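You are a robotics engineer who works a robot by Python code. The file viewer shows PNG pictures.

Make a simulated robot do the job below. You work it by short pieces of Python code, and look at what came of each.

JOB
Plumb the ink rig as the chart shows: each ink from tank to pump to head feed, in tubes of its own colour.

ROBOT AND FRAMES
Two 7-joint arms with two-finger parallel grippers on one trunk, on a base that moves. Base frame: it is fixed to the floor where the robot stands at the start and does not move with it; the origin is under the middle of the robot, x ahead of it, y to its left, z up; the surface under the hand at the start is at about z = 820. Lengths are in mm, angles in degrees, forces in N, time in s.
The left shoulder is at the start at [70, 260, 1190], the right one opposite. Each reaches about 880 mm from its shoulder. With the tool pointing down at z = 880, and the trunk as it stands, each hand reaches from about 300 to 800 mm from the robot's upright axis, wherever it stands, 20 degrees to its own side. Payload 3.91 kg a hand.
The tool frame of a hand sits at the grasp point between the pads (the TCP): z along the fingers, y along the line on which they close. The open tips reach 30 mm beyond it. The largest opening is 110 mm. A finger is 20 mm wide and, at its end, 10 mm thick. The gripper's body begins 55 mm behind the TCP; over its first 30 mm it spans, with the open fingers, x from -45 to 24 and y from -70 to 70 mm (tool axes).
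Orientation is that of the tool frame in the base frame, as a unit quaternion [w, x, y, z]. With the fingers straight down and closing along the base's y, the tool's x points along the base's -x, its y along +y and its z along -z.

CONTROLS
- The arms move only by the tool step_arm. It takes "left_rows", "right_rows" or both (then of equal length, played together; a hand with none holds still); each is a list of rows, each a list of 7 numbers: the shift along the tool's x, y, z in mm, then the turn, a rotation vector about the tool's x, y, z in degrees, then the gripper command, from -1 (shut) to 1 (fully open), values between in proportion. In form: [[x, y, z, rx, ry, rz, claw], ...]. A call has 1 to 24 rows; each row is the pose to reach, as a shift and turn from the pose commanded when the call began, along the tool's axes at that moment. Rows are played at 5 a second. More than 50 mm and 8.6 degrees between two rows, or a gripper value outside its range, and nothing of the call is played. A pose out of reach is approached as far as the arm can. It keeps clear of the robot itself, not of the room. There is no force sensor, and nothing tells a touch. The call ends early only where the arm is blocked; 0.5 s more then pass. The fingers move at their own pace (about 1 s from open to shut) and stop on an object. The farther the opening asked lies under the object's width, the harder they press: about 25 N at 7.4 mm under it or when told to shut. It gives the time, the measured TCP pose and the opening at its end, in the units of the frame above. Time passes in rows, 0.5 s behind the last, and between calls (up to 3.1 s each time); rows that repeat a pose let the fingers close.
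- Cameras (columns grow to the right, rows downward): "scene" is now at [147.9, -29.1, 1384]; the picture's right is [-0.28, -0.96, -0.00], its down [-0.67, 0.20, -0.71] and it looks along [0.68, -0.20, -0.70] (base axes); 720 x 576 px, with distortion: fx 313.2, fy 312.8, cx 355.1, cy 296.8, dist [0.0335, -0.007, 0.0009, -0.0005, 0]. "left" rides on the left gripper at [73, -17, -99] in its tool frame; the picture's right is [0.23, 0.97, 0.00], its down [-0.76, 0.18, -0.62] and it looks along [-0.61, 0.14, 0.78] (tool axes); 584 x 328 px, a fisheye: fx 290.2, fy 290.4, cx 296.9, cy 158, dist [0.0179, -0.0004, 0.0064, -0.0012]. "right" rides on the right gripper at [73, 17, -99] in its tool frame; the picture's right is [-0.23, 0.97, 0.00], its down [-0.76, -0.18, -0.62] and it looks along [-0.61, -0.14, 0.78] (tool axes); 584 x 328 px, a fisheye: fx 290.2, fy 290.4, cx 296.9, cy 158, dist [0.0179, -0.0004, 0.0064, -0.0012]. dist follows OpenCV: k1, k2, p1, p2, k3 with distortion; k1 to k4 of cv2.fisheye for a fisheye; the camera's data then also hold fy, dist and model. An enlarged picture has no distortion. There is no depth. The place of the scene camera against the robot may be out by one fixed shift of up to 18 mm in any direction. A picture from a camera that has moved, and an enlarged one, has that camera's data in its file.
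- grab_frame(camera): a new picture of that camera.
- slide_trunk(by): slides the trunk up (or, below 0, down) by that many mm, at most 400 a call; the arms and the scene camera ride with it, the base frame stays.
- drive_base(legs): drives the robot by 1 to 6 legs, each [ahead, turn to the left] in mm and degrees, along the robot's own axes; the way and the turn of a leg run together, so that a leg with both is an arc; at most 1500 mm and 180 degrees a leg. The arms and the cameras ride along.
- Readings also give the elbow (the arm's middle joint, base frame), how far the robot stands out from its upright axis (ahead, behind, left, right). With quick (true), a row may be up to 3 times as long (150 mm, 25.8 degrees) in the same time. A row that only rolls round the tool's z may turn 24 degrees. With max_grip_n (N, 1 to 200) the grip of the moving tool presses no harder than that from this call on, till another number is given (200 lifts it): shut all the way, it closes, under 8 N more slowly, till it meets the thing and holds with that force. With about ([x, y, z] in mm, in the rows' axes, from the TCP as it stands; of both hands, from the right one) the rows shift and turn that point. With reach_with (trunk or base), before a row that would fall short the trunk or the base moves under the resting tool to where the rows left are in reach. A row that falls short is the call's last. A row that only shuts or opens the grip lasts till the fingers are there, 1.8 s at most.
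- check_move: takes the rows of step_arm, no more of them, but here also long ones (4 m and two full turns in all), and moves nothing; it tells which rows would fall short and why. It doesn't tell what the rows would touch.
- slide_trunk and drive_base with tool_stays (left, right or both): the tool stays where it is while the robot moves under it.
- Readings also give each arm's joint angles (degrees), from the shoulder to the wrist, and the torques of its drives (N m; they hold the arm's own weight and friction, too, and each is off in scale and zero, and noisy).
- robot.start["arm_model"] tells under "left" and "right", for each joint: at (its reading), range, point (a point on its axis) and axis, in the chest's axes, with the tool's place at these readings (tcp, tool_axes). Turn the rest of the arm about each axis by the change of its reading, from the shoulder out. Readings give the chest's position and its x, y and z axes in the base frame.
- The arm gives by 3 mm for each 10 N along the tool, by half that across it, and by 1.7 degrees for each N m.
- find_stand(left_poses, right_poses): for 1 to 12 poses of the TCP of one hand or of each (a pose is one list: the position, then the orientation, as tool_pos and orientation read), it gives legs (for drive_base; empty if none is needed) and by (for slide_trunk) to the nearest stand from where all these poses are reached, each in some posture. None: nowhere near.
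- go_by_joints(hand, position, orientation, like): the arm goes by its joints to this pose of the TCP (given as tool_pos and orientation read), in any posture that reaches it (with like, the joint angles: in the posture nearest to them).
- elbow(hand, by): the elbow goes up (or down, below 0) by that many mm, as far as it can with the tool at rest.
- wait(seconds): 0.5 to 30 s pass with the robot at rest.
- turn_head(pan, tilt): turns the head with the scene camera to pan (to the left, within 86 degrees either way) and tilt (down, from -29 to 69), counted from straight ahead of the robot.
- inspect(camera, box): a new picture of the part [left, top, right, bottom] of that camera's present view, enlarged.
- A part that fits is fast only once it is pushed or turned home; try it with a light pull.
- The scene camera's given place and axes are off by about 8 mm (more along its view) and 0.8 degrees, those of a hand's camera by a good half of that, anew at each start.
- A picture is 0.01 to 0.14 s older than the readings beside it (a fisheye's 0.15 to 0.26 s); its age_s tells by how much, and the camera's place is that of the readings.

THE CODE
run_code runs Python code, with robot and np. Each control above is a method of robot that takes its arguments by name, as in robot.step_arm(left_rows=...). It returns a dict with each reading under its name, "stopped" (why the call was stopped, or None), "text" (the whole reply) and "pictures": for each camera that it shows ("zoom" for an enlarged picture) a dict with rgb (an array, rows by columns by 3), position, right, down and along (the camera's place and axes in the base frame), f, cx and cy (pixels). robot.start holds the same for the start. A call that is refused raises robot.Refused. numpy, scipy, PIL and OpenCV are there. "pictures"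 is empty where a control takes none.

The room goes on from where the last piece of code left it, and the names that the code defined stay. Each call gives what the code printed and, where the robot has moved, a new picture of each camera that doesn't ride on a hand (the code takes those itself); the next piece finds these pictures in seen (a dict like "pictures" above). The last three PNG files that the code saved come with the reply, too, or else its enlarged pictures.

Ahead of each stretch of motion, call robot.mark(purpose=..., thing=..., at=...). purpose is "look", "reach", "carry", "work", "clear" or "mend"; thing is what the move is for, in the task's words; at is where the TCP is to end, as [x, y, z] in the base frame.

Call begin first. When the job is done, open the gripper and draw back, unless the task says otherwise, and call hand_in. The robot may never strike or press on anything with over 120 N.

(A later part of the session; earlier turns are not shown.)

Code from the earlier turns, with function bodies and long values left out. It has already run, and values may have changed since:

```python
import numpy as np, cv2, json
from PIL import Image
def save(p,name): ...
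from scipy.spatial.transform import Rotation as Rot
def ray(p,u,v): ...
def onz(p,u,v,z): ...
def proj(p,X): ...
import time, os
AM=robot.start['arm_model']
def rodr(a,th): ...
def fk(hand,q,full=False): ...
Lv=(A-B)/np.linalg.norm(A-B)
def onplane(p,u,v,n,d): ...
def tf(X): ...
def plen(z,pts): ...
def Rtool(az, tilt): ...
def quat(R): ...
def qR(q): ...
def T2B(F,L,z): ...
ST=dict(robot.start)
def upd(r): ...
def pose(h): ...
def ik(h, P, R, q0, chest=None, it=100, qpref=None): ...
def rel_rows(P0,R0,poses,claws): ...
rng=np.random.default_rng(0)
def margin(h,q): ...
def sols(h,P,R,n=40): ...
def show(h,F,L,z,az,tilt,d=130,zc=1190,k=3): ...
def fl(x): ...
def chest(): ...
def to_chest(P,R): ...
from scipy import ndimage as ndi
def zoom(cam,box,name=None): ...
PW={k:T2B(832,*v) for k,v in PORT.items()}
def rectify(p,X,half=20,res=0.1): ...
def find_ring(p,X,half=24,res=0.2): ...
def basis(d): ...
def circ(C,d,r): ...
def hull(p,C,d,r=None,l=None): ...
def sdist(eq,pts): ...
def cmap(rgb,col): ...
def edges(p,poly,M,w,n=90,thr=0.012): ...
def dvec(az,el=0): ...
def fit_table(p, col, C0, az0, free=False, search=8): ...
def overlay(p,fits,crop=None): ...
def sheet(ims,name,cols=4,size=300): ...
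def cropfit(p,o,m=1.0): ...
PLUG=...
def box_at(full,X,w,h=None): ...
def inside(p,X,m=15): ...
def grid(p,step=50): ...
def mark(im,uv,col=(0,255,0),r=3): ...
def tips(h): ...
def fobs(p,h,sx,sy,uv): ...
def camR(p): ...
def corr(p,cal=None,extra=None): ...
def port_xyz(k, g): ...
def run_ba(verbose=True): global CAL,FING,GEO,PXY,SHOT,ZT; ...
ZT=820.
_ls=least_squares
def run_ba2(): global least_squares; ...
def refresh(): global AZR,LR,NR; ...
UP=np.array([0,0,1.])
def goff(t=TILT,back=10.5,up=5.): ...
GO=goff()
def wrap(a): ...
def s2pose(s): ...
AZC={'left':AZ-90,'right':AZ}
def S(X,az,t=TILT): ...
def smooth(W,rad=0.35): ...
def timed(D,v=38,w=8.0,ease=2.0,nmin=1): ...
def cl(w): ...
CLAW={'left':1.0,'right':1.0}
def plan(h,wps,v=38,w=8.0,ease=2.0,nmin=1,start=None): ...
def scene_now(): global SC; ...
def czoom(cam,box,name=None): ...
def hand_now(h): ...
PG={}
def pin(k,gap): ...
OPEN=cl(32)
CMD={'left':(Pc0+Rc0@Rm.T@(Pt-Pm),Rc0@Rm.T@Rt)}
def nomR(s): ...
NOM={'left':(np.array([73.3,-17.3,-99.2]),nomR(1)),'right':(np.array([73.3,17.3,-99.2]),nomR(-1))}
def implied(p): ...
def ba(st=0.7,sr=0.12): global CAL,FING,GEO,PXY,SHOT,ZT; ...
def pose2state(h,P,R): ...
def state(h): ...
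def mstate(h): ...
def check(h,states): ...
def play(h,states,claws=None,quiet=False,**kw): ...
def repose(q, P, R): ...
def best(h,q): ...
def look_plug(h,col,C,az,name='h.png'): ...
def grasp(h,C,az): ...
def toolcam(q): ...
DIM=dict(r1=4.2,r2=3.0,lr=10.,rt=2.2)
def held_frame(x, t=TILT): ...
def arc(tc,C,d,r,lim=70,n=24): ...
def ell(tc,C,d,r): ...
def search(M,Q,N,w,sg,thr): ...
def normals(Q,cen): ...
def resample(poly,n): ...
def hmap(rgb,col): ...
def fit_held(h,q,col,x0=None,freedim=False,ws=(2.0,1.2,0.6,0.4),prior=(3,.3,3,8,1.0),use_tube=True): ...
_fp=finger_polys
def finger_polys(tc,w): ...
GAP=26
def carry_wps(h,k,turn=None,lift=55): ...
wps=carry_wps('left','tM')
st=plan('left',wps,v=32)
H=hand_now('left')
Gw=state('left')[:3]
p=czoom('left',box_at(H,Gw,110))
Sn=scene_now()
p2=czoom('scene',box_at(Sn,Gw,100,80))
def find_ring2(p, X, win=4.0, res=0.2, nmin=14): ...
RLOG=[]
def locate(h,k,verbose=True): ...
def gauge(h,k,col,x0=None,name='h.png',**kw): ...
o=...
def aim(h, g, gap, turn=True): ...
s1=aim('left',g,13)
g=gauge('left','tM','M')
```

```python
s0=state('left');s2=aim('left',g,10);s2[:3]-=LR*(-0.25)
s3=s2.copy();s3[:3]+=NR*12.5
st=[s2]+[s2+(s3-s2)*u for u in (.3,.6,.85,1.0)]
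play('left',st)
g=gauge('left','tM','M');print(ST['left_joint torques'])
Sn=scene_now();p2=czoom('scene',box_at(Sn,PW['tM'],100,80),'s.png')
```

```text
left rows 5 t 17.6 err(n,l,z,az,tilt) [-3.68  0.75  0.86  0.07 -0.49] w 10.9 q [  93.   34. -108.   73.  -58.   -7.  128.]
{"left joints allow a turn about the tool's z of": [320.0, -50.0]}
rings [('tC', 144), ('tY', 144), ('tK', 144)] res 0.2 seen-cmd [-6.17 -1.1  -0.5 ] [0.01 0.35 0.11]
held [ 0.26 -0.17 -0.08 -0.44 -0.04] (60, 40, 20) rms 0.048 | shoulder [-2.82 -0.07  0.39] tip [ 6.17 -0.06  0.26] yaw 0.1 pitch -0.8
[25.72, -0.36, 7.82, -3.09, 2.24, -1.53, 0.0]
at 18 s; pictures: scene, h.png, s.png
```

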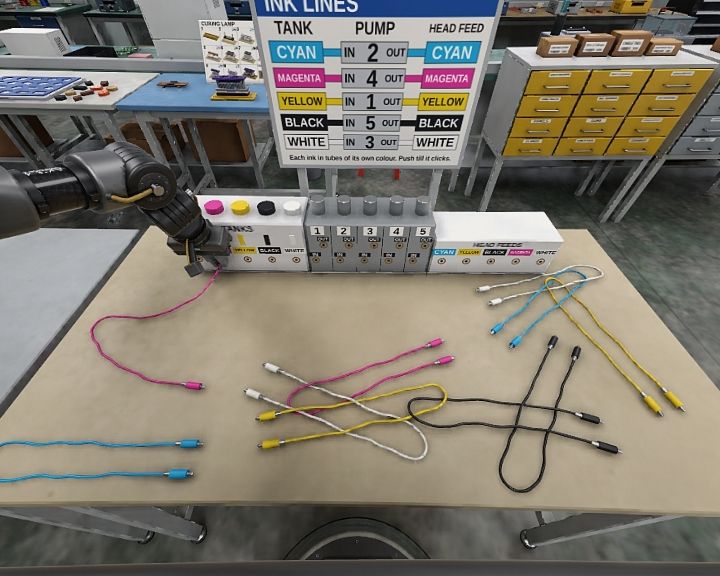

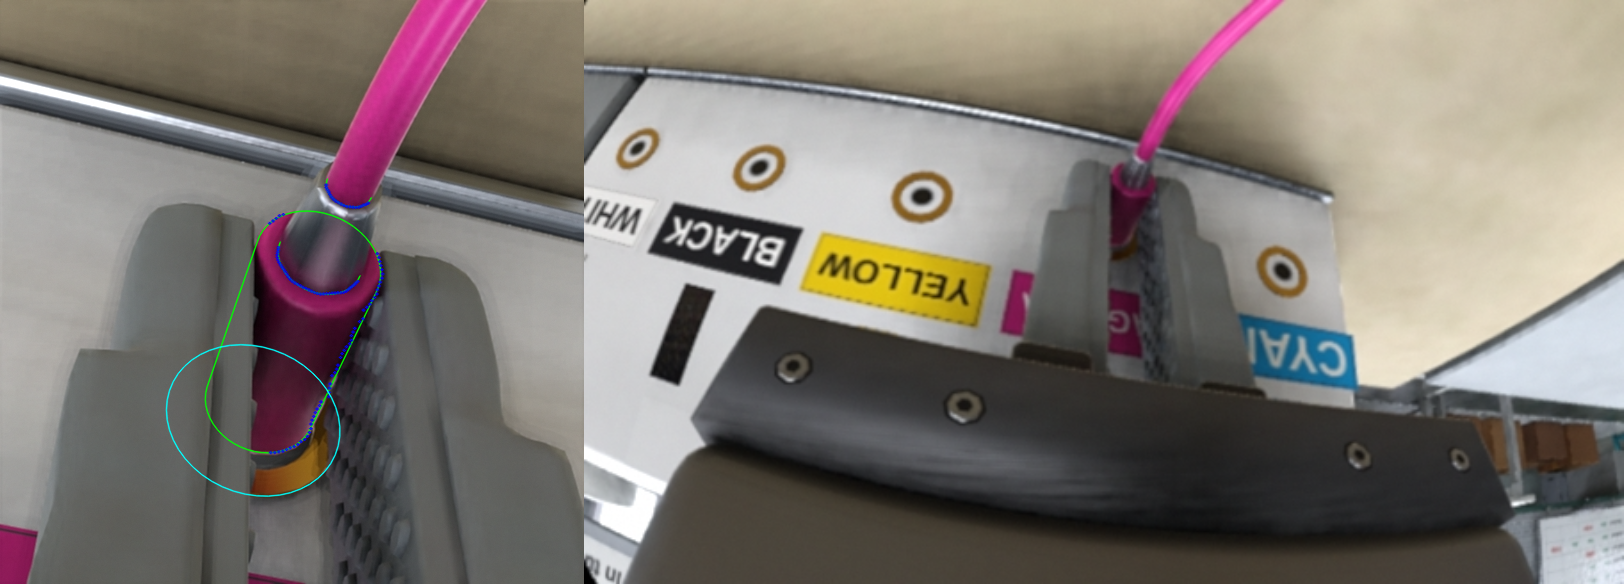

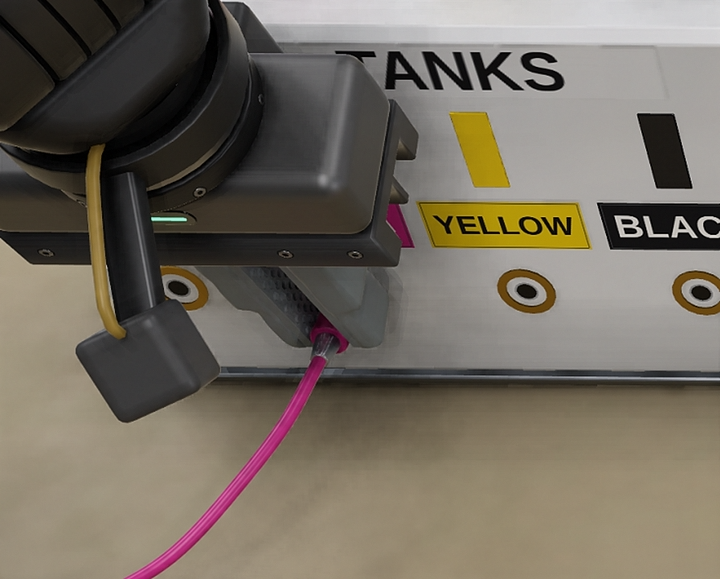

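```python
def force(h,tau0):
    q=ST[h+'_joint angles'];p,Rt,pts,axs=fk(h,q,True);c_,C_=chest();G=p+Rt@GO
    J=np.cross(axs,(G-pts)/1000)@C_.T@np.array([NR,LR,UP]).T
    dt=np.array(ST[h+'_joint torques'])-tau0;w=1/np.array([1.2,1.2,.7,.7,.15,.15,.1])
    return np.linalg.lstsq(J*w[:,None],dt*w,rcond=None)[0]
tau0=np.array([22.04, -0.16, 6.89, -0.6, 0.59, -0.31, -0.12]);print(force('left',tau0))
s0=state('left');st=[s0+np.r_[NR*u,0,0] for u in (2,4)]
play('left',st)
g=gauge('left','tM','M');print(ST['left_joint torques'],force('left',tau0))
```

```text
[8.41 1.16 0.48]
left rows 2 t 18.5 err(n,l,z,az,tilt) [-6.81 -0.42 -0.85  0.09 -0.98] w 10.9 q [  93.   34. -108.   71.  -58.   -6.  127.]
{"left joints allow a turn about the tool's z of": [320.0, -50.0]}
rings [('tC', 144), ('tY', 144), ('tK', 144), ('tW', 144)] res 0.2 seen-cmd [-6.58 -1.03 -0.82] [0.08 0.54 0.  ]
held [-0.21 -0.16  0.14  0.27 -0.02] (60, 40, 20) rms 0.064 | shoulder [ 0.2  -0.03  0.37] tip [ 9.2  -0.03  0.33] yaw -0.0 pitch -0.3
[27.82, -0.58, 8.91, -4.25, 3.35, -2.29, -0.1] [13.51  1.68  1.3 ]
at 18 s; pictures: scene, h.png
```

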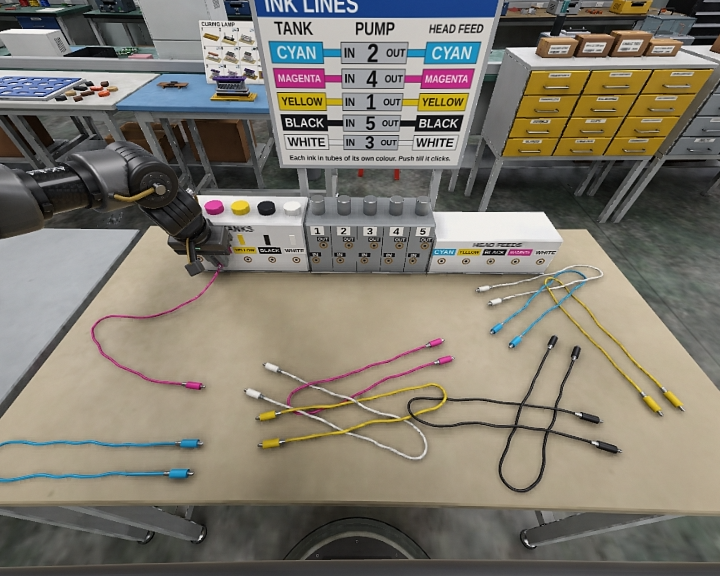

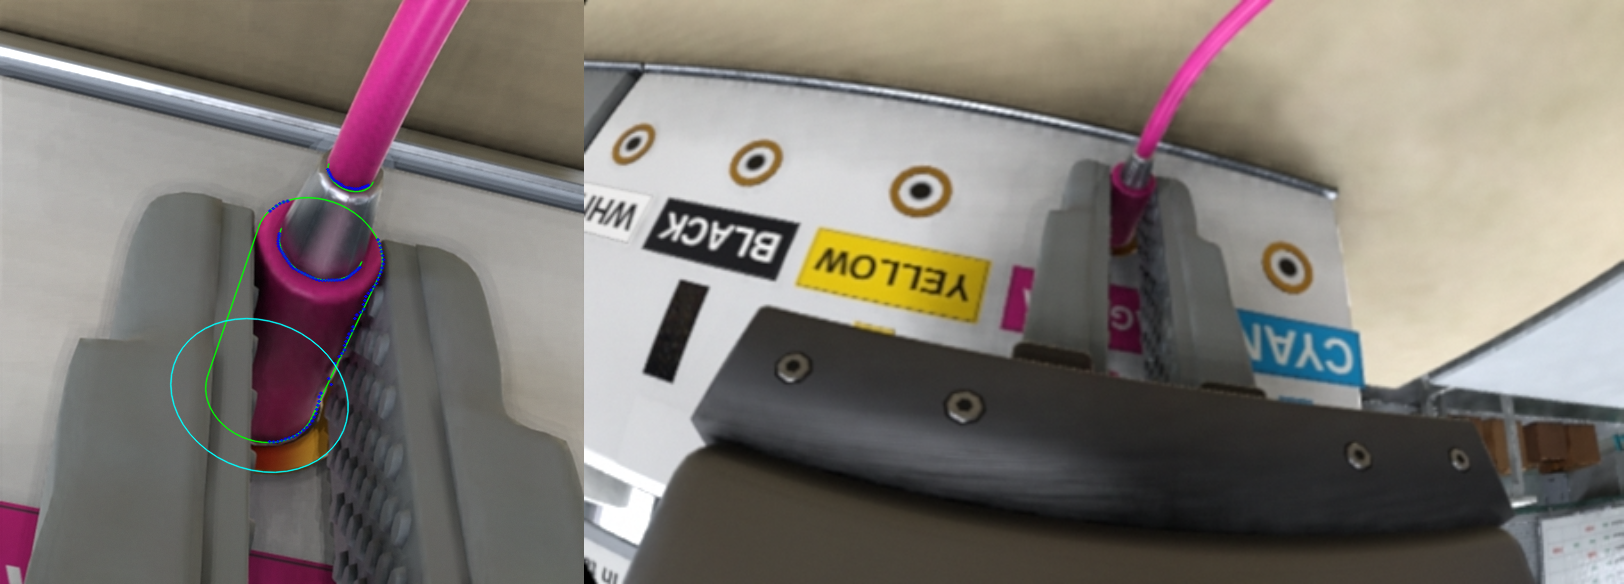

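```python
s0=state('left');st=[s0-np.r_[NR*u,0,0] for u in (3.5,7,9)]
play('left',st)
g=gauge('left','tM','M');print(ST['left_joint torques'],force('left',tau0))
```

```text
left rows 3 t 19.5 err(n,l,z,az,tilt) [ 1.83 -0.09 -0.46  0.05  0.32] w 10.9 q [  93.   35. -107.   74.  -58.   -8.  128.]
{"left joints allow a turn about the tool's z of": [320.0, -50.0]}
rings [('tC', 144), ('tY', 144), ('tK', 144), ('tW', 144)] res 0.3 seen-cmd [ 2.1  -1.14 -1.3 ] [-0.06 -0.17  0.04]
held [ 0.06 -0.11 -0.12  0.27  0.24] (61, 40, 20) rms 0.039 | shoulder [ 0.49  0.05 -0.05] tip [9.49 0.09 0.02] yaw 0.3 pitch 0.4
[20.55, -0.79, 6.81, 0.54, 0.16, 0.77, -0.1] [-4.35 -2.66 -0.14]
at 20 s; pictures: scene, h.png
```

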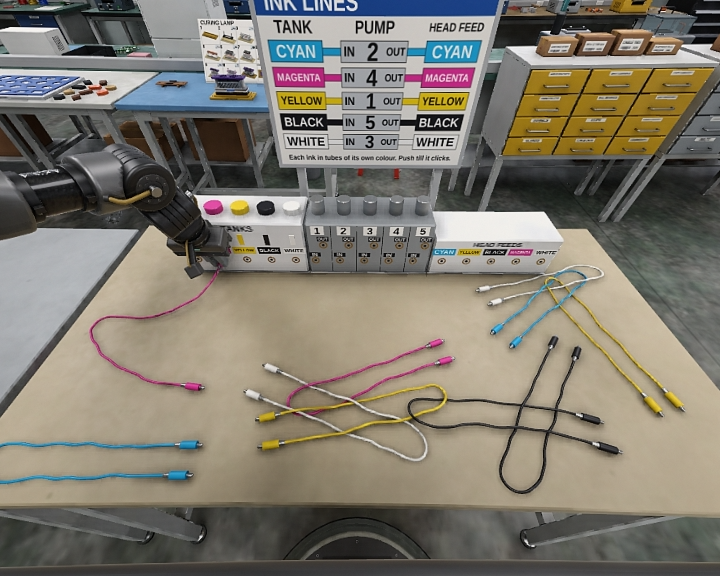

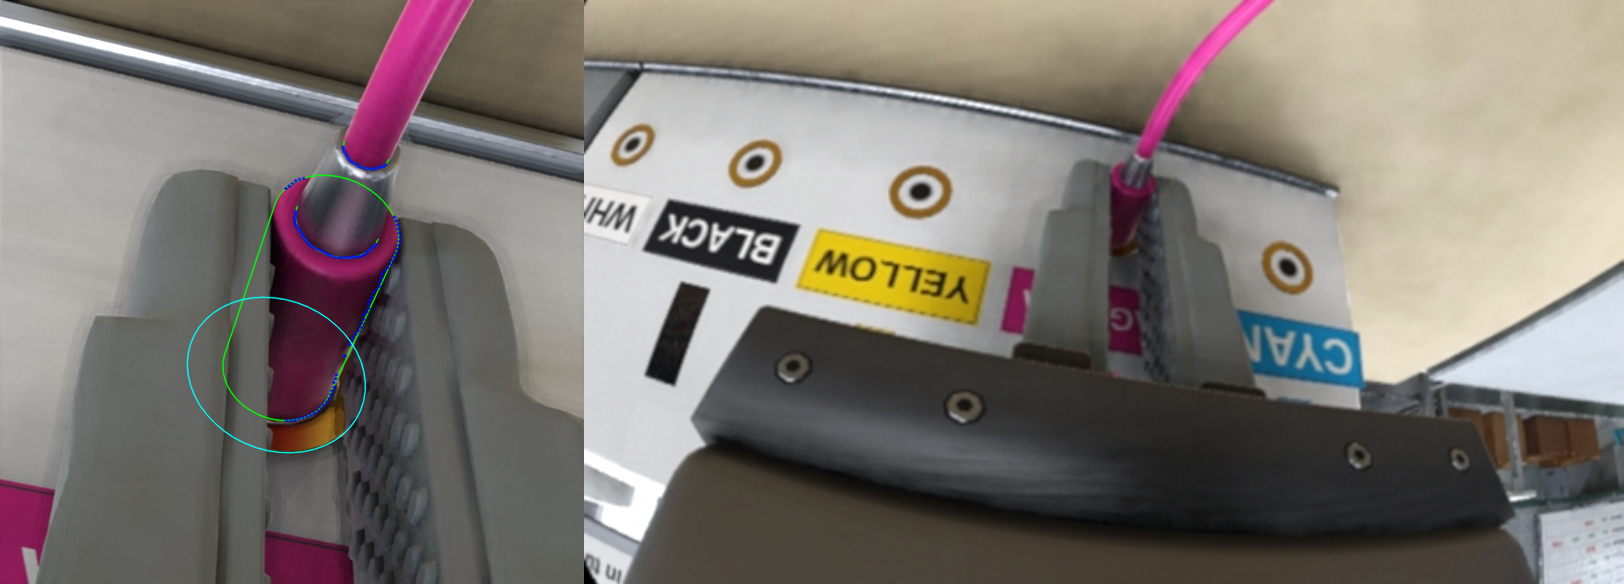

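```python
DONE={'tM':'M'}
def boxpts(x,y,z,n=4):
    g=np.stack(np.meshgrid(np.linspace(*x,n),np.linspace(*y,n+3),np.linspace(*z,n)),-1).reshape(-1,3);return g
def handpts(h,w):
    s=-1 if h=='left' else 1
    fing=np.vstack([boxpts((-10,10),(sg*w/2,sg*(w/2+10)),(5,30)) for sg in(-1,1)]+[boxpts((-10,10),(sg*w/2,sg*(w/2+17)),(-55,5)) for sg in(-1,1)])
    body=np.vstack([boxpts((-45,24),(-70,70),(-85,-55),6),boxpts((-40,32),(-75,75),(-125,-85),6),boxpts((-45,45),(-45,45),(-200,-125))])
    cam=np.array([82,s*19,-111])+boxpts((-21,21),(-21,21),(-21,21))@NOM[h][1].T
    return fing,np.vstack([body,cam])
def clearance(h,states,w=32,skip=()):
    fing,body=handpts(h,w);A_=np.array([NR,LR,UP]);O=PW['I3'];best_={}
    rig=[((0,135,-45),(130,445,130)),((0,-160,-45),(130,135,142)),((0,-460,-45),(130,-160,68))]
    for i,s in enumerate(states):
        P,R=s2pose(s)
        for nm,pts in(('fing',fing),('body',body)):
            X=(P+pts@R.T-O)@A_.T
            d=min(np.linalg.norm(np.maximum(np.maximum(np.array(lo)-X,X-np.array(hi)),0),axis=1).min() for lo,hi in rig)
            vals={nm+'-rig':d,nm+'-table':X[:,2].min()+O[2]-ZT}
            for k in DONE:
                if k in skip: continue
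                Y=X-A_@(PW[k]-O);Y[:,0]=np.maximum(np.maximum(-40-Y[:,0],Y[:,0]),0);vals[nm+'-plug']=min(vals.get(nm+'-plug',1e9),np.linalg.norm(Y,axis=1).min()-6)
            for k,v in vals.items():
                if k not in best_ or v<best_[k][0]: best_[k]=(round(float(v),1),i)
    return best_
def find_plug(k,search=15):
    Sn=scene_now();C,az=PG[k];p=czoom('scene',box_at(Sn,C,120,96));o=fit_table(p,PLUG[k][0],C,az,search=search)
    print(k,'scene',tf(o['C']),'az %.1f'%wrap(o['az']-AZR),'moved',np.linalg.norm(o['C']-C).round(1),'rms %.2f n %d'%(o['rms'],o['n']))
    PG[k]=(o['C'],o['az']);Image.fromarray(overlay(p,[o])).save('s.png');return o['C'],o['az']
def prestate(C,az): return S(C+24*UP-8*dvec(az),az)
def leave_wps(h,C,az,turn=None,high=75):
    s0=state(h);az1=s0[3]+(wrap(az-s0[3]) if turn is None else turn+wrap(az-s0[3]-turn))
    return [S(s0[:3]+28*UP-14*NR,s0[3]),S(s0[:3]+45*UP-85*NR,s0[3]+0.05*(az1-s0[3])),S(C+high*UP-20*dvec(az1),az1),prestate(C,az1)]
C,az=find_plug('M2')
st=plan('left',leave_wps('left',C,az));print(len(st),clearance('left',st,skip=['tM']))
def future(C,az,k,turn=None):
    az1=az+(wrap(AZR-az) if turn is None else turn+wrap(AZR-az-turn))
    return [S(C,az),S(C+55*UP,az),S((C+pin(k,80))/2+40*UP,(az+az1)/2),S(pin(k,80)+25*UP,az1),S(pin(k,20),az1),S(pin(k,-9),az1)]
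print(check('left',list(st[2::3])+future(C,st[-1][3],'I4')))
```

```text
M2 scene [500.91 329.85 824.8 ] az -97.1 moved 2.1 rms 0.00 n 87
17 {'fing-rig': (11.0, 0), 'fing-table': (25.0, 16), 'body-rig': (12.0, 0), 'body-table': (96.4, 16)}
every row is in reach
at 20 s; pictures: scene, s.png
```

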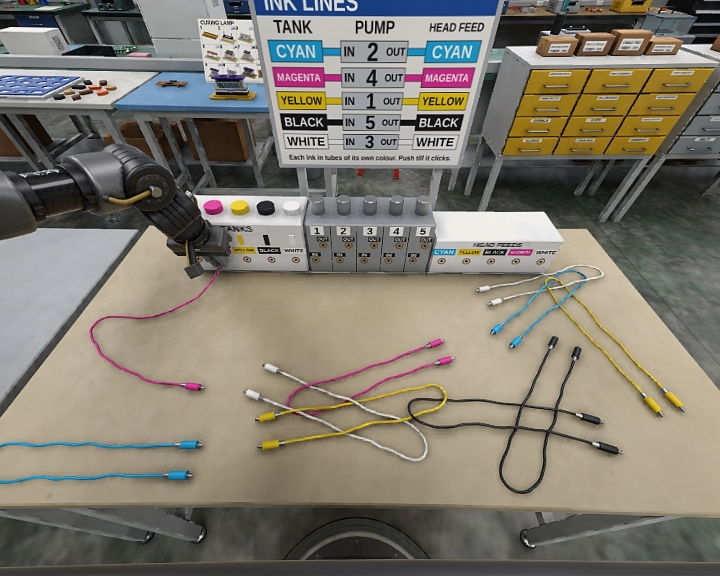

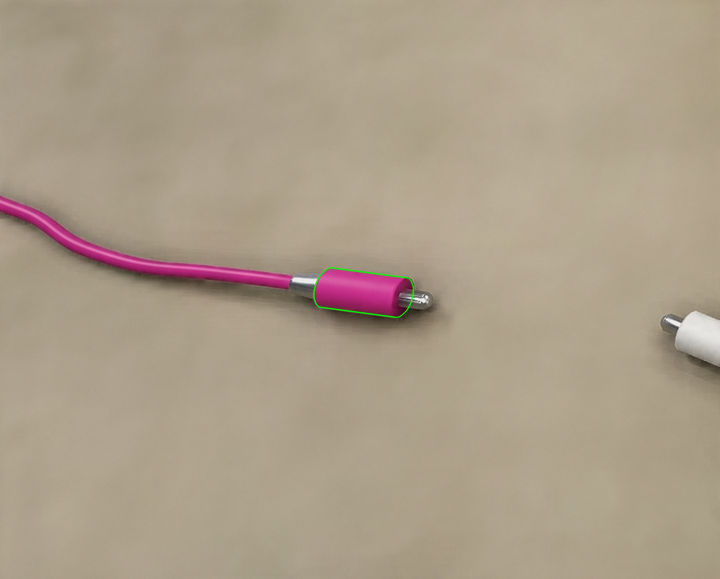

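```python
def release(h,what):
    s=state(h);robot.mark(purpose='clear',thing=what,at=fl(s2pose(s)[0]));play(h,[s],[OPEN],quiet=True)
def approach(h,k,st,what):
    C,az=PG[k];robot.mark(purpose='reach',thing=what,at=fl(s2pose(S(C,az))[0]))
    play(h,st,OPEN);return look_plug(h,PLUG[k][0],C,st[-1][3])
release('left','magenta plug in the magenta tank port')
C,az=approach('left','M2',st,'magenta tube, second plug')
Sn=scene_now();p2=czoom('scene',box_at(Sn,PW['tM'],100,80),'s.png')
```

```text
{"left joints allow a turn about the tool's z of": [320.0, -50.0]}
left rows 17 t 24.2 err(n,l,z,az,tilt) [ 0.79 -1.13 -0.24 -0.14 -0.07] w 31.8 q [  94.   64. -112.  119.  -57.    9.   46.]
{"left joints allow a turn about the tool's z of": [220.0, -120.0]}
hand cam: along -1.43 side -0.48 daz 0.1 rms 0.04 n 79 best-cmd [ 0.01 -0.83 -0.5 ]
at 24 s; pictures: scene, h.png, s.png
```

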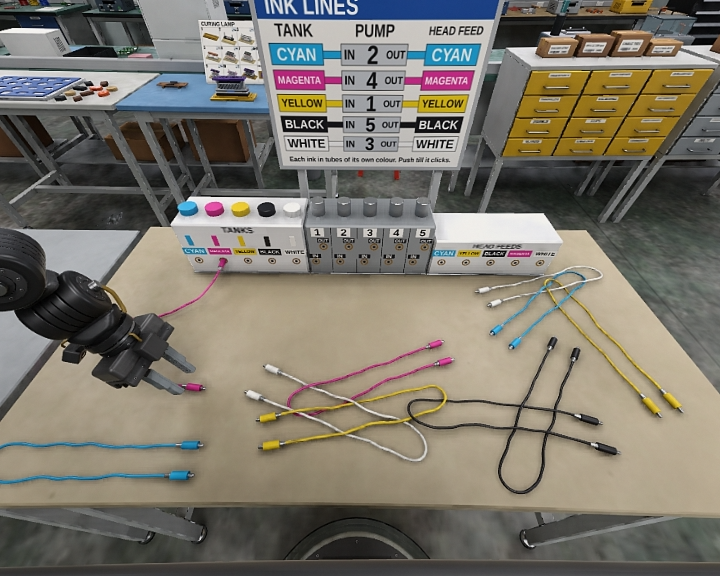

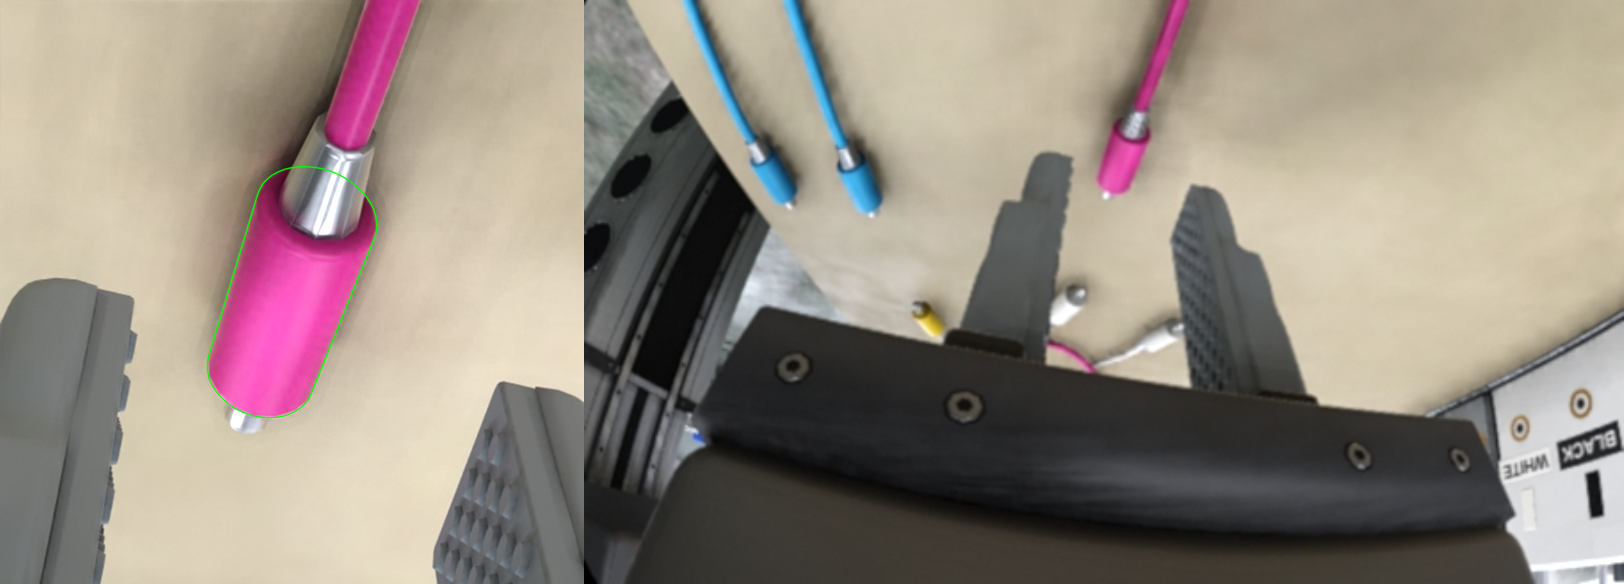

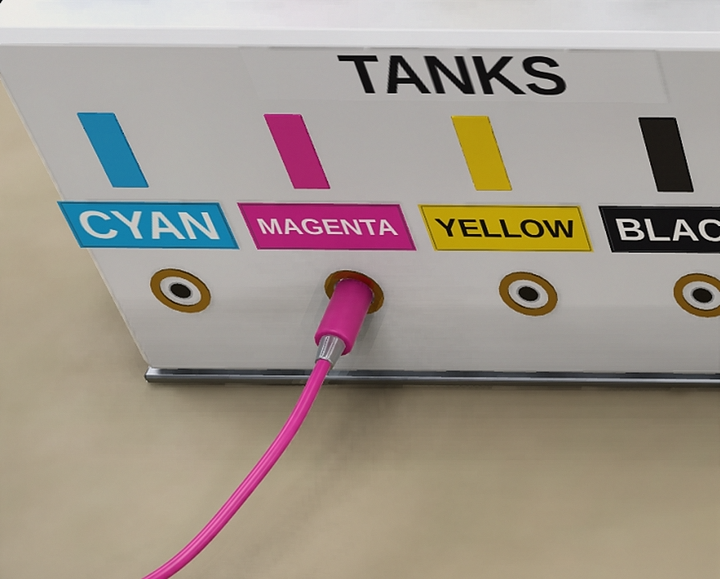

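```python
_play=play
def play(h,states,claws=None,quiet=False,**kw):
    n=len(states);claws=[CLAW[h]]*n if claws is None else (list(claws) if np.ndim(claws) else [claws]*n)
    i=0;parts=int(np.ceil(n/24));m=int(np.ceil(n/parts))
    while i<n:
        ps=[s2pose(s) for s in states[i:i+m]]
        r=upd(robot.step_arm(**{h+'_rows':rel_rows(*CMD[h],ps,claws[i:i+m])},**kw))
        CLAW[h]=claws[min(n,i+m)-1];CMD[h]=ps[-1];i+=m;AZC[h]=states[min(n,i)-1][3]
        extra={k:r[k] for k in r if k not in robot.start and 'allow a turn' not in k}
        if extra: print(extra)
        if r['stopped'] or np.linalg.norm(pose(h)[0]-CMD[h][0])>14:
            print('STOPPED',r['stopped']);print(r['text']);raise RuntimeError('stopped')
    e=mstate(h)-states[-1]
    if not quiet: print(h,'rows',n,'t',r['time_s'],'err',np.r_[e[:3]@NR,e[:3]@LR,e[2:]],'w',ST[h+'_width'],'q',np.round(ST[h+'_joint angles']))
    return r
GAP=16
NAME={'t':'tank','h':'head feed'};COL=dict(C='cyan',M='magenta',Y='yellow',K='black',W='white')
def pname(k): return f'{COL[k[1]]} {NAME[k[0]]} port' if k[0] in 'th' else f'pump {k[1]} '+('IN' if k[0]=='I' else 'OUT')
def carry_plan(h,k,via=(),turn=None,lift=55,start=None,v=36):
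    s0=state(h) if start is None else start;az1=s0[3]+(wrap(AZR-s0[3]) if turn is None else turn+wrap(AZR-s0[3]-turn))
    pts=[s0[:3]+lift*UP]+[np.array(x) for x in via]+[pin(k,GAP+60)+UP*22]
    d=np.r_[0,np.cumsum([np.linalg.norm(b_-a_) for a_,b_ in zip(pts[:-1],pts[1:])])];d=d/d[-1]*0.95
    return plan(h,[S(x,s0[3]+u*(az1-s0[3])) for x,u in zip(pts,d)]+[S(pin(k,GAP),az1)],v=v,start=s0)
def carry(h,k,col,st):
    w=ST[h+'_width'];assert 9<w<13.5,w
    cl_=clearance(h,st,11);print(len(st),cl_);assert min(v[0] for kk,v in cl_.items() if kk!='fing-table')>4
    ck=check(h,st);assert ck=='every row is in reach',ck
    robot.mark(purpose='carry',thing=f'{COL[col]} tube to the {pname(k)}',at=fl(s2pose(S(pin(k,0),AZR))[0]))
    play(h,st);return gauge(h,k,col)
grasp('left',C,az)
g=carry('left','I4','M',carry_plan('left','I4',via=[T2B(665,230,885)]))
```

```text
left rows 6 t 26.1 err [ 0.46 -0.64  0.34 -0.02 -0.16] w 10.9 q [  93.   63. -115.  118.  -53.    7.   45.]
18 {'fing-rig': (21.1, 17), 'fing-table': (10.4, 0), 'fing-plug': (152.8, 6), 'body-rig': (22.1, 17), 'body-table': (81.7, 0), 'body-plug': (130.5, 6)}
left rows 18 t 30.2 err [ 0.31 -0.71 -0.6  -0.13  0.05] w 10.9 q [  88.  -23. -108.   30.  -66.   -5.  144.]
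rings [('I1', 144), ('O1', 58), ('I2', 144), ('I3', 144), ('I4', 48), ('I5', 144), ('hC', 144)] res 2.5 seen-cmd [ 1.34 -2.01 -1.33] [-0.01 -0.04  0.01]
held [ 1.81 -0.26  0.78  1.25 -0.71] (62, 40, 20) rms 0.052 | shoulder [-12.83  -2.43  -0.25] tip [-3.84 -2.54 -0.05] yaw -0.7 pitch 1.3
at 31 s; pictures: scene, h.png
```

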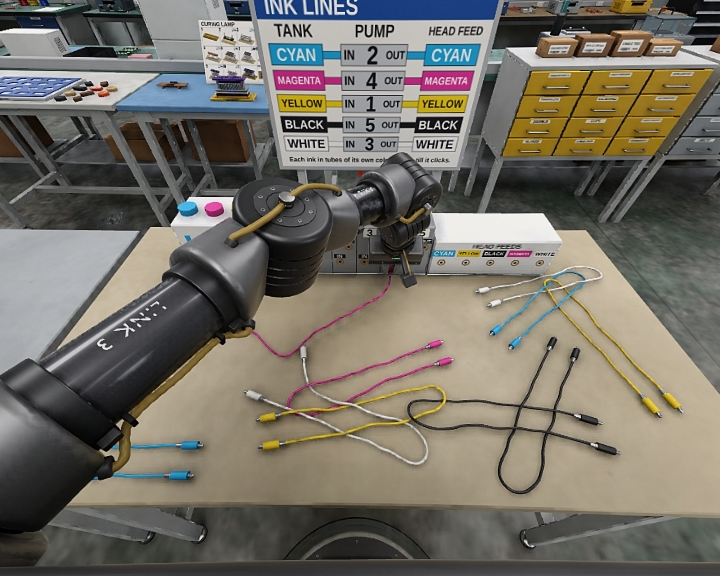

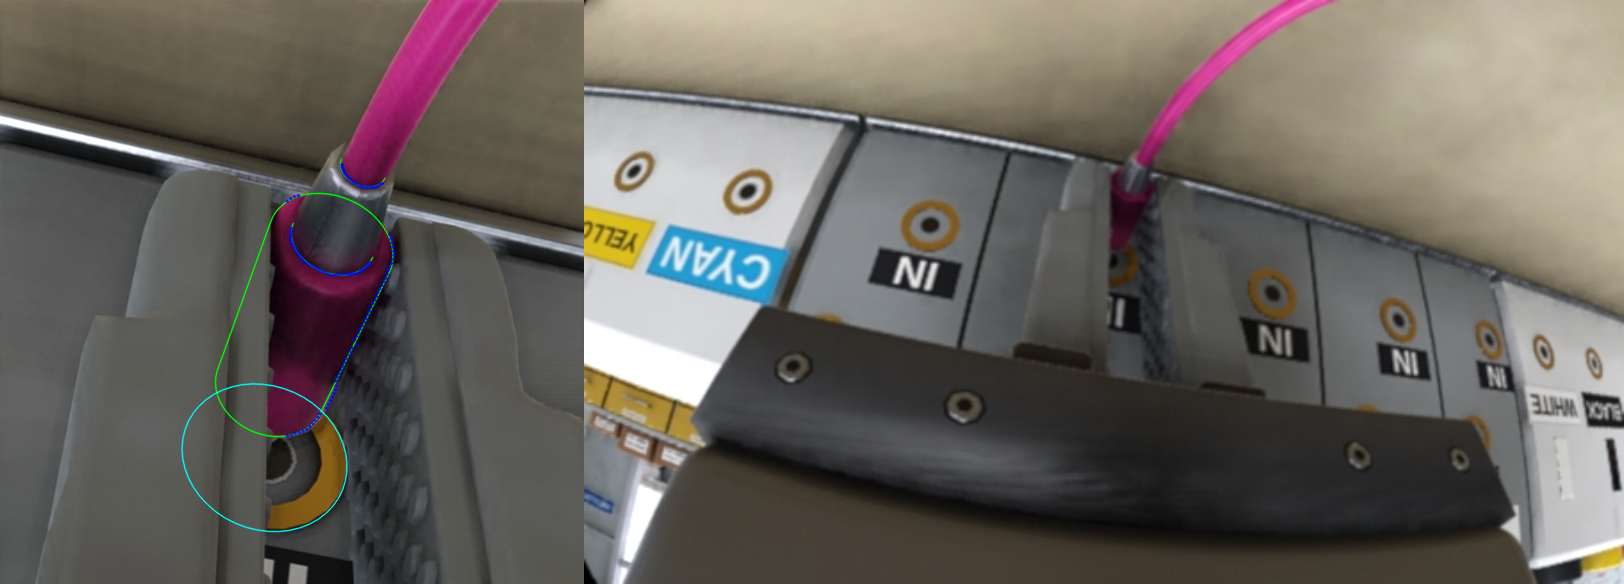

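```python
TAU={}
def push(h,k,col,g,over=7.5,**kw):
    TAU[h]=np.array(ST[h+'_joint torques'])
    gap=min(11.5,-g['sh'][0]-0.3)
    s2=aim(h,g,gap);s3=s2.copy();s3[:3]+=NR*(gap+over)
    lat=np.hypot(g['tip'][1],g['tip'][2])
    st=([s2,s2+(s3-s2)*.06] if lat>1.6 else [s2])+[s2+(s3-s2)*u for u in (.22,.45,.68,.87,1.0)]
    ck=check(h,st);assert ck=='every row is in reach',ck
    robot.mark(purpose='work',thing=f'{COL[col]} plug into the {pname(k)}',at=fl(s2pose(S(pin(k,0),AZR))[0]))
    play(h,st);g2=gauge(h,k,col,g['x'],**kw);g2['F']=force(h,TAU[h]);print('force',g2['F']);return g2
def pull(h,k,col,g,by=9.8,**kw):
    s0=state(h);play(h,[s0-np.r_[NR*u*by,0,0] for u in (.4,.8,1)])
    g2=gauge(h,k,col,g['x'],**kw);g2['F']=force(h,TAU[h]);print('force',g2['F'])
    if g2['sh'][0]>-0.8 and g2['F'][0]<-1.5: DONE[k]=col;print('HOLDS',k)
    return g2
g=push('left','I4','M',g)
if g['sh'][0]>-0.6: g=pull('left','I4','M',g)
```

```text
left rows 7 t 33.2 err [-5.97 -1.26  0.25 -0.36 -0.5 ] w 10.9 q [ 79. -24. -54.  12. -59. -49. 100.]
rings [('I1', 144), ('O1', 144), ('I2', 144), ('O2', 62), ('I3', 144), ('O4', 32), ('I5', 144), ('O5', 58), ('hC', 144)] res 0.6 seen-cmd [-5.1  -2.26 -1.11] [ 0.18  0.57 -0.3 ]
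held [ 1.58 -0.17  0.96  1.65 -0.13] (58, 40, 19) rms 0.066 | shoulder [ 0.57 -0.08  0.17] tip [ 9.57 -0.15  0.13] yaw -0.4 pitch -0.2
force [ 7.49 -0.87  5.23]
left rows 3 t 34.1 err [ 3.81 -1.28  0.09  0.04  0.6 ] w 10.9 q [ 76. -20. -53.  21. -62. -53. 104.]
rings [('O1', 144), ('I2', 144), ('O2', 54), ('I3', 144), ('O4', 30), ('I5', 144), ('O5', 58), ('hC', 144)] res 0.4 seen-cmd [ 4.35 -2.22 -1.57] [-0.23 -0.14 -0.19]
held [ 1.82 -0.2   0.79  1.76 -0.18] (64, 40, 20) rms 0.049 | shoulder [ 0.81 -0.08 -0.06] tip [ 9.8  -0.14  0.05] yaw -0.4 pitch 0.7
force [-10.79   0.57   8.16]
HOLDS I4
at 34 s; pictures: scene, h.png
```

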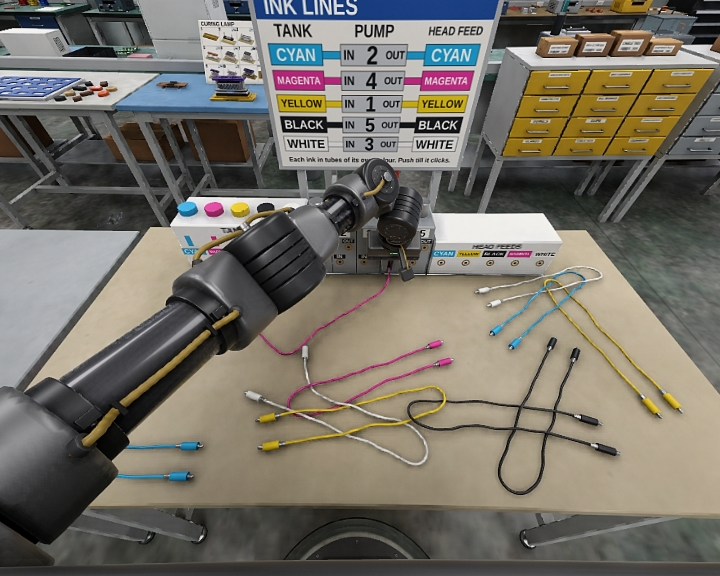

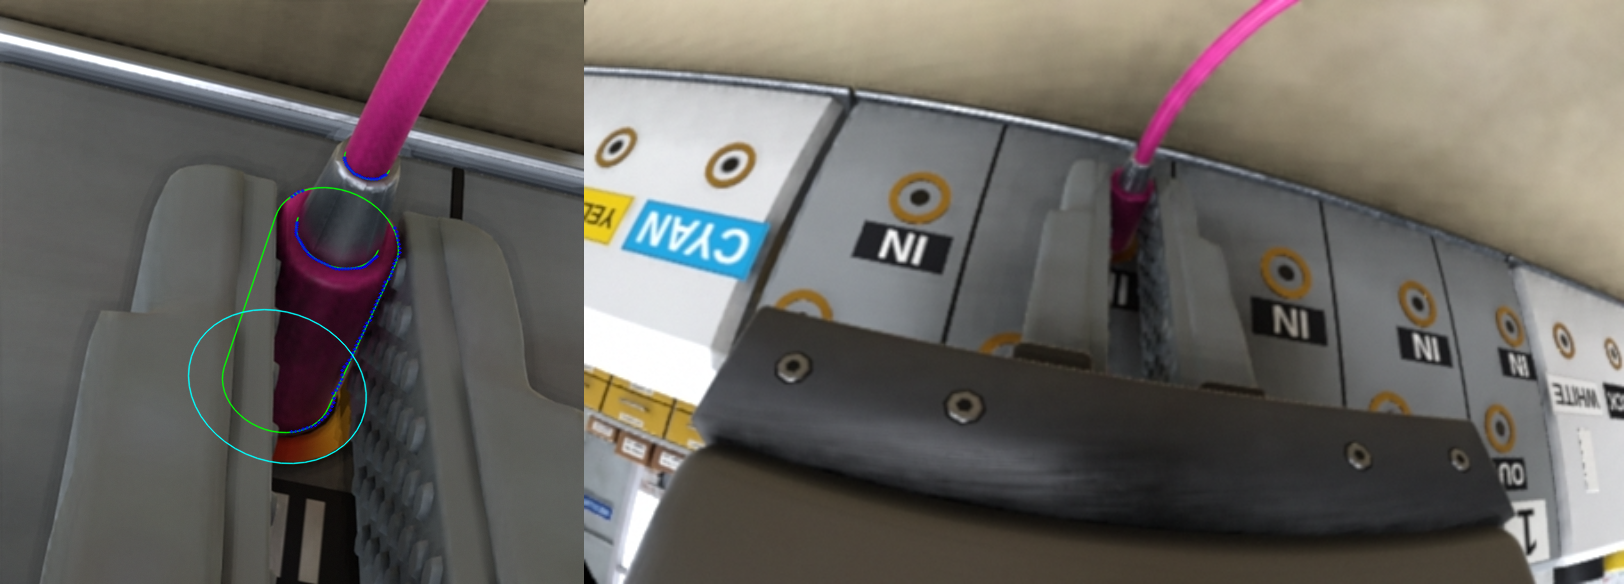

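```python
def bfk(h,Q):
    m=AM[h];n=len(Q);R=np.tile(np.eye(3),(n,1,1));t=np.zeros((n,3));pts=np.zeros((n,7,3));axs=np.zeros((n,7,3))
    for i in range(7):
        p=np.array(m['point'][i]);a_=np.array(m['axis'][i]);a_=a_/np.linalg.norm(a_)
        pts[:,i]=R@p+t;axs[:,i]=R@a_
        K=np.array([[0,-a_[2],a_[1]],[a_[2],0,-a_[0]],[-a_[1],a_[0],0]]);th=np.radians(Q[:,i]-m['at'][i])[:,None,None]
        Ri=np.eye(3)+np.sin(th)*K+(1-np.cos(th))*(K@K)
        t=t+np.einsum('nij,nj->ni',R,p-Ri@p);R=R@Ri
    U,_,Vt=np.linalg.svd(np.array(m['tool_axes']).T)
    return R@np.array(m['tcp'])+t,R@(U@Vt),pts,axs
def bik(h,P,R,Q,it,ns=1.0,zmin=-230):
    rg=np.array(AM[h]['range'],float);Q=Q.copy()
    for k in range(it):
        p,Rt,pts,axs=bfk(h,Q)
        e=np.hstack([P-p,200*Rot.from_matrix(R@Rt.transpose(0,2,1)).as_rotvec()])
        J=np.concatenate([np.cross(axs,p[:,None]-pts),200*axs],2).transpose(0,2,1)
        Jp=J.transpose(0,2,1)@np.linalg.inv(J@J.transpose(0,2,1)+50*np.eye(6))
        gr=np.exp(-(Q-rg[:,0])/12)-np.exp(-(rg[:,1]-Q)/12)
        Je=np.cross(axs[:,:3],pts[:,3:4]-pts[:,:3])[...,2]/300;gr[:,:3]+=Je*np.exp(-np.clip(pts[:,3,2]-zmin,-30,None)/30)[:,None]
        gn=gr-np.einsum('nij,nj->ni',Jp@J,gr);gn=np.clip(25*gn,-4,4)*ns*(k<it-2)
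        dq=np.degrees(np.einsum('nij,nj->ni',Jp,e))+gn
        dq*=np.minimum(1,18/(np.abs(dq).max(1)+1e-9))[:,None];Q=np.clip(Q+dq,rg[:,0]-8,rg[:,1]+8)
    p,Rt,pts,axs=bfk(h,Q);err=np.linalg.norm(P-p,axis=1)+200*Rot.from_matrix(R@Rt.transpose(0,2,1)).magnitude()
    return Q,err,pts
def stand(dF=0,dL=0,dh=0,dz=0):
    c_,C_=chest();return c_+dF*NR+dL*LR+dz*UP,rodr(UP,np.radians(dh))@C_
def track(h,states,stands,Q0=None,n=60,top=2,label=''):
    rg=np.array(AM[h]['range'],float)
    if not isinstance(stands,list): stands=[stands]*len(states)
    Q=rg[:,0]+(rg[:,1]-rg[:,0])*rng.uniform(.08,.92,(n,7)) if Q0 is None else np.atleast_2d(np.array(Q0,float))
    M=np.full(len(Q),99.);hist=[];ez=np.full(len(Q),9999.)
    for i,(s,(c_,C_)) in enumerate(zip(states,stands)):
        P,R=s2pose(s);Q,err,pts=bik(h,C_.T@(P-c_),C_.T@R,Q,40 if (i==0 and Q0 is None) else 6,zmin=ZT+130-c_[2])
        m=np.minimum(Q-rg[:,0],rg[:,1]-Q).min(1);m[err>3]=-50;z=pts[:,3,2]+c_[2]-ZT;m[z<90]=-40
        M=np.minimum(M,m);hist.append(Q.copy());ez=np.minimum(ez,z)
    out=[]
    for j in np.argsort(-M):
        if any(np.abs(hist[0][j]-o[1]).max()<25 for o in out): continue
        out.append((M[j],hist[0][j],hist[-1][j],ez[j]))
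        if len(out)>=top: break
    for m,q0,q1,z in out: print(label,h,'margin %.0f'%m,'start',np.round(q0),'end',np.round(q1),'elbow z %.0f'%z)
    return out
def route(k,port,turn=None):
    C,az=PG[k];s0=S(C,az);st=carry_plan(None,port,turn=turn,start=s0)
    return [s0]+list(st)+[S(pin(port,-8),st[-1][3])]
np.set_printoptions(precision=1)
t=time.time()
for dz in (0,120,220):
    for k,port in (('Y1','tY'),('Y2','I1'),('W2','tW')):
        track('left',route(k,port),stand(dz=dz),label=f'{k}>{port} dz{dz}')
for dh in (0,20,35):
    for k,port in (('Y1','tY'),('Y2','I1'),('W2','tW')):
        track('right',route(k,port),stand(dh=dh),label=f'{k}>{port} dh{dh}')
print(time.time()-t)
```

```text
Y1>tY dz0 left margin -40 start [ 178.  155. -155.  152.  -58. -123.   87.] end [ 178.  155. -155.  119.   -5. -123.    6.] elbow z 33
Y1>tY dz0 left margin -50 start [  54.   16.  -89.  128.   56. -123.  138.] end [ 47.   2. -15.  72.  60. -99. -48.] elbow z 116
Y2>I1 dz0 left margin -40 start [ 178.  155.  123.  136.   13. -123. -180.] end [ 178.  155.  155.  120.  -57. -110. -180.] elbow z 17
Y2>I1 dz0 left margin -50 start [  61.   11. -105.  135.   66. -123.  146.] end [ 49.  -9. -28.  67.  53. -96. -24.] elbow z 126
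W2>tW dz0 left margin -40 start [   6.  -21.   -3.  130.  -56. -123.  108.] end [ 44.  -4. -20.  76.  27. -98.  -7.] elbow z 26
W2>tW dz0 left margin -40 start [178. 148. 122. 152. -92. -35. 180.] end [ 178.  155.  152.  114.   22. -123.   -3.] elbow z 16
Y1>tY dz120 left margin -50 start [  71.  -23. -155.   71.   92.  123.  133.] end [  50.   -0. -155.   -6.   92.  102. -103.] elbow z 226
Y1>tY dz120 left margin -50 start [ 97. -31. 155. 115.  10.   2. -30.] end [  86.  -19.  126.   63.   40.   -6. -141.] elbow z 446
Y2>I1 dz120 left margin -50 start [ 178.  155. -155.  152.  -65. -123.  107.] end [ 178.  155. -155.  126.  -35. -123.   43.] elbow z 153
Y2>I1 dz120 left margin -50 start [ 95. -31. 155. 125.   6.  -7. -26.] end [  88.  -31.  138.   58.   27.    7. -132.] elbow z 457
W2>tW dz120 left margin -50 start [ -74.  155.   34.  145.   92. -109. -180.] end [ -74.  155.   26.   79.  -22.   -7. -180.] elbow z 558
W2>tW dz120 left margin -50 start [ 52. -31.  77.  99. -92. 123. 123.] end [ 49. -10. 155.  -6. -92.  94. 112.] elbow z 224
Y1>tY dz220 left margin -4 start [   7.    7.  -42.   93.   -9. -113.  153.] end [ 41.  11. -20.  44. -29. -54.  40.] elbow z 219
Y1>tY dz220 left margin -4 start [  12.   11.  -56.   93.   18. -113.  139.] end [ 41.  10. -18.  44. -27. -55.  37.] elbow z 227
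Y2>I1 dz220 left margin -5 start [   6.   11.  -55.   99.    1. -114.  150.] end [ 48.  -2. -39.  34. -23. -52.  55.] elbow z 220
Y2>I1 dz220 left margin -6 start [  14.   14.  -72.   98.   30. -115.  136.] end [ 47.  -2. -38.  34. -22. -53.  53.] elbow z 230
W2>tW dz220 left margin 7 start [  11.   18.  -52.   98.   -4. -102.  122.] end [ 45.   3. -33.  40. -25. -55.  51.] elbow z 234
W2>tW dz220 left margin 7 start [  15.   20.  -65.   98.   22. -103.  107.] end [ 42.   1. -27.  42. -18. -57.  40.] elbow z 243
Y1>tY dh0 right margin -40 start [178. 155. 119. 123. -92.  38. 152.] end [178. 155. 134. 152. -92.   7. 180.] elbow z 17
Y1>tY dh0 right margin -40 start [ 178.  155.  122.  129.   28. -123.  -72.] end [ 178.  155.  129.  112.   -1. -123.   34.] elbow z 17
Y2>I1 dh0 right margin -40 start [ 178.  155.  125.  124.   40. -123.  180.] end [ 178.  155.  134.  112.   79. -123.  180.] elbow z 17
Y2>I1 dh0 right margin -40 start [  -5.  -30.  -35.  114.  -15. -118.  -52.] end [ 60. -25. -30.  37.   2. -81.  37.] elbow z 46
W2>tW dh0 right margin -40 start [ 178.  155.  121.  129.   14. -123.  -25.] end [ 178.  155.  134.  114.    3. -123.   27.] elbow z 17
W2>tW dh0 right margin -40 start [ 178.  155. -155.  145.  -65. -123.  180.] end [ 178.  155. -155.  143.  -47. -123.   -0.] elbow z 34
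Y1>tY dh20 right margin -40 start [  20.  -31.   33.  140.  -71. -123.  -65.] end [ 74. -24. -26.  11.  -1. -71.  54.] elbow z 43
Y1>tY dh20 right margin -40 start [   2.  -26.  -19.  121.   -6. -122.  -61.] end [ 74. -24. -26.  11.  -1. -71.  54.] elbow z 37
Y2>I1 dh20 right margin -7 start [  85.    5. -108.  128.  -59.  -30.  126.] end [ 88.   9. -98.  62. -75. -20. 163.] elbow z 332
Y2>I1 dh20 right margin -40 start [  -8.  -29.  -20.  129.  -19. -120.  -48.] end [  50.   -1.  -38.   70.   50. -102.    5.] elbow z 36
W2>tW dh20 right margin -6 start [  89.    1. -109.  114.  -62.  -29.  150.] end [ 87.  -0. -97.  47. -74. -19. 157.] elbow z 349
W2>tW dh20 right margin -40 start [   4.  -28.  -16.  116.  -36. -112.   -1.] end [ 52.  -8. -35.  61.  43. -97.  11.] elbow z 40
Y1>tY dh35 right margin -8 start [  87.   24. -111.  133.  -55.  -30.  120.] end [ 85.   3. -90.  36. -77. -24. 157.] elbow z 341
Y1>tY dh35 right margin -40 start [  -2.  -27.   -3.  133.  -11. -123.  -61.] end [ 53.  -1. -26.  62.   9. -98.  47.] elbow z 36
Y2>I1 dh35 right margin -40 start [ -12.  -29.   -8.  140.  -18. -121.  -50.] end [  39.   -3.   18.   90.  -57. -115.   71.] elbow z 43
Y2>I1 dh35 right margin -40 start [ 178.  155.  125.  145.   36. -123.  -35.] end [ 178.  155.  155.  117.   22. -123.   28.] elbow z 18
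W2>tW dh35 right margin -40 start [   1.  -26.   -3.  129.  -34. -115.   -4.] end [  40.    4.   -3.   86.  -27. -109.   61.] elbow z 34
W2>tW dh35 right margin -50 start [ 101.    6. -129.  129.  -48.  -36. -180.] end [ 105.   17. -136.   82.  -55.   -3. -169.] elbow z 428
8.662339925765991
at 34 s; pictures: none, as the robot has not moved
```

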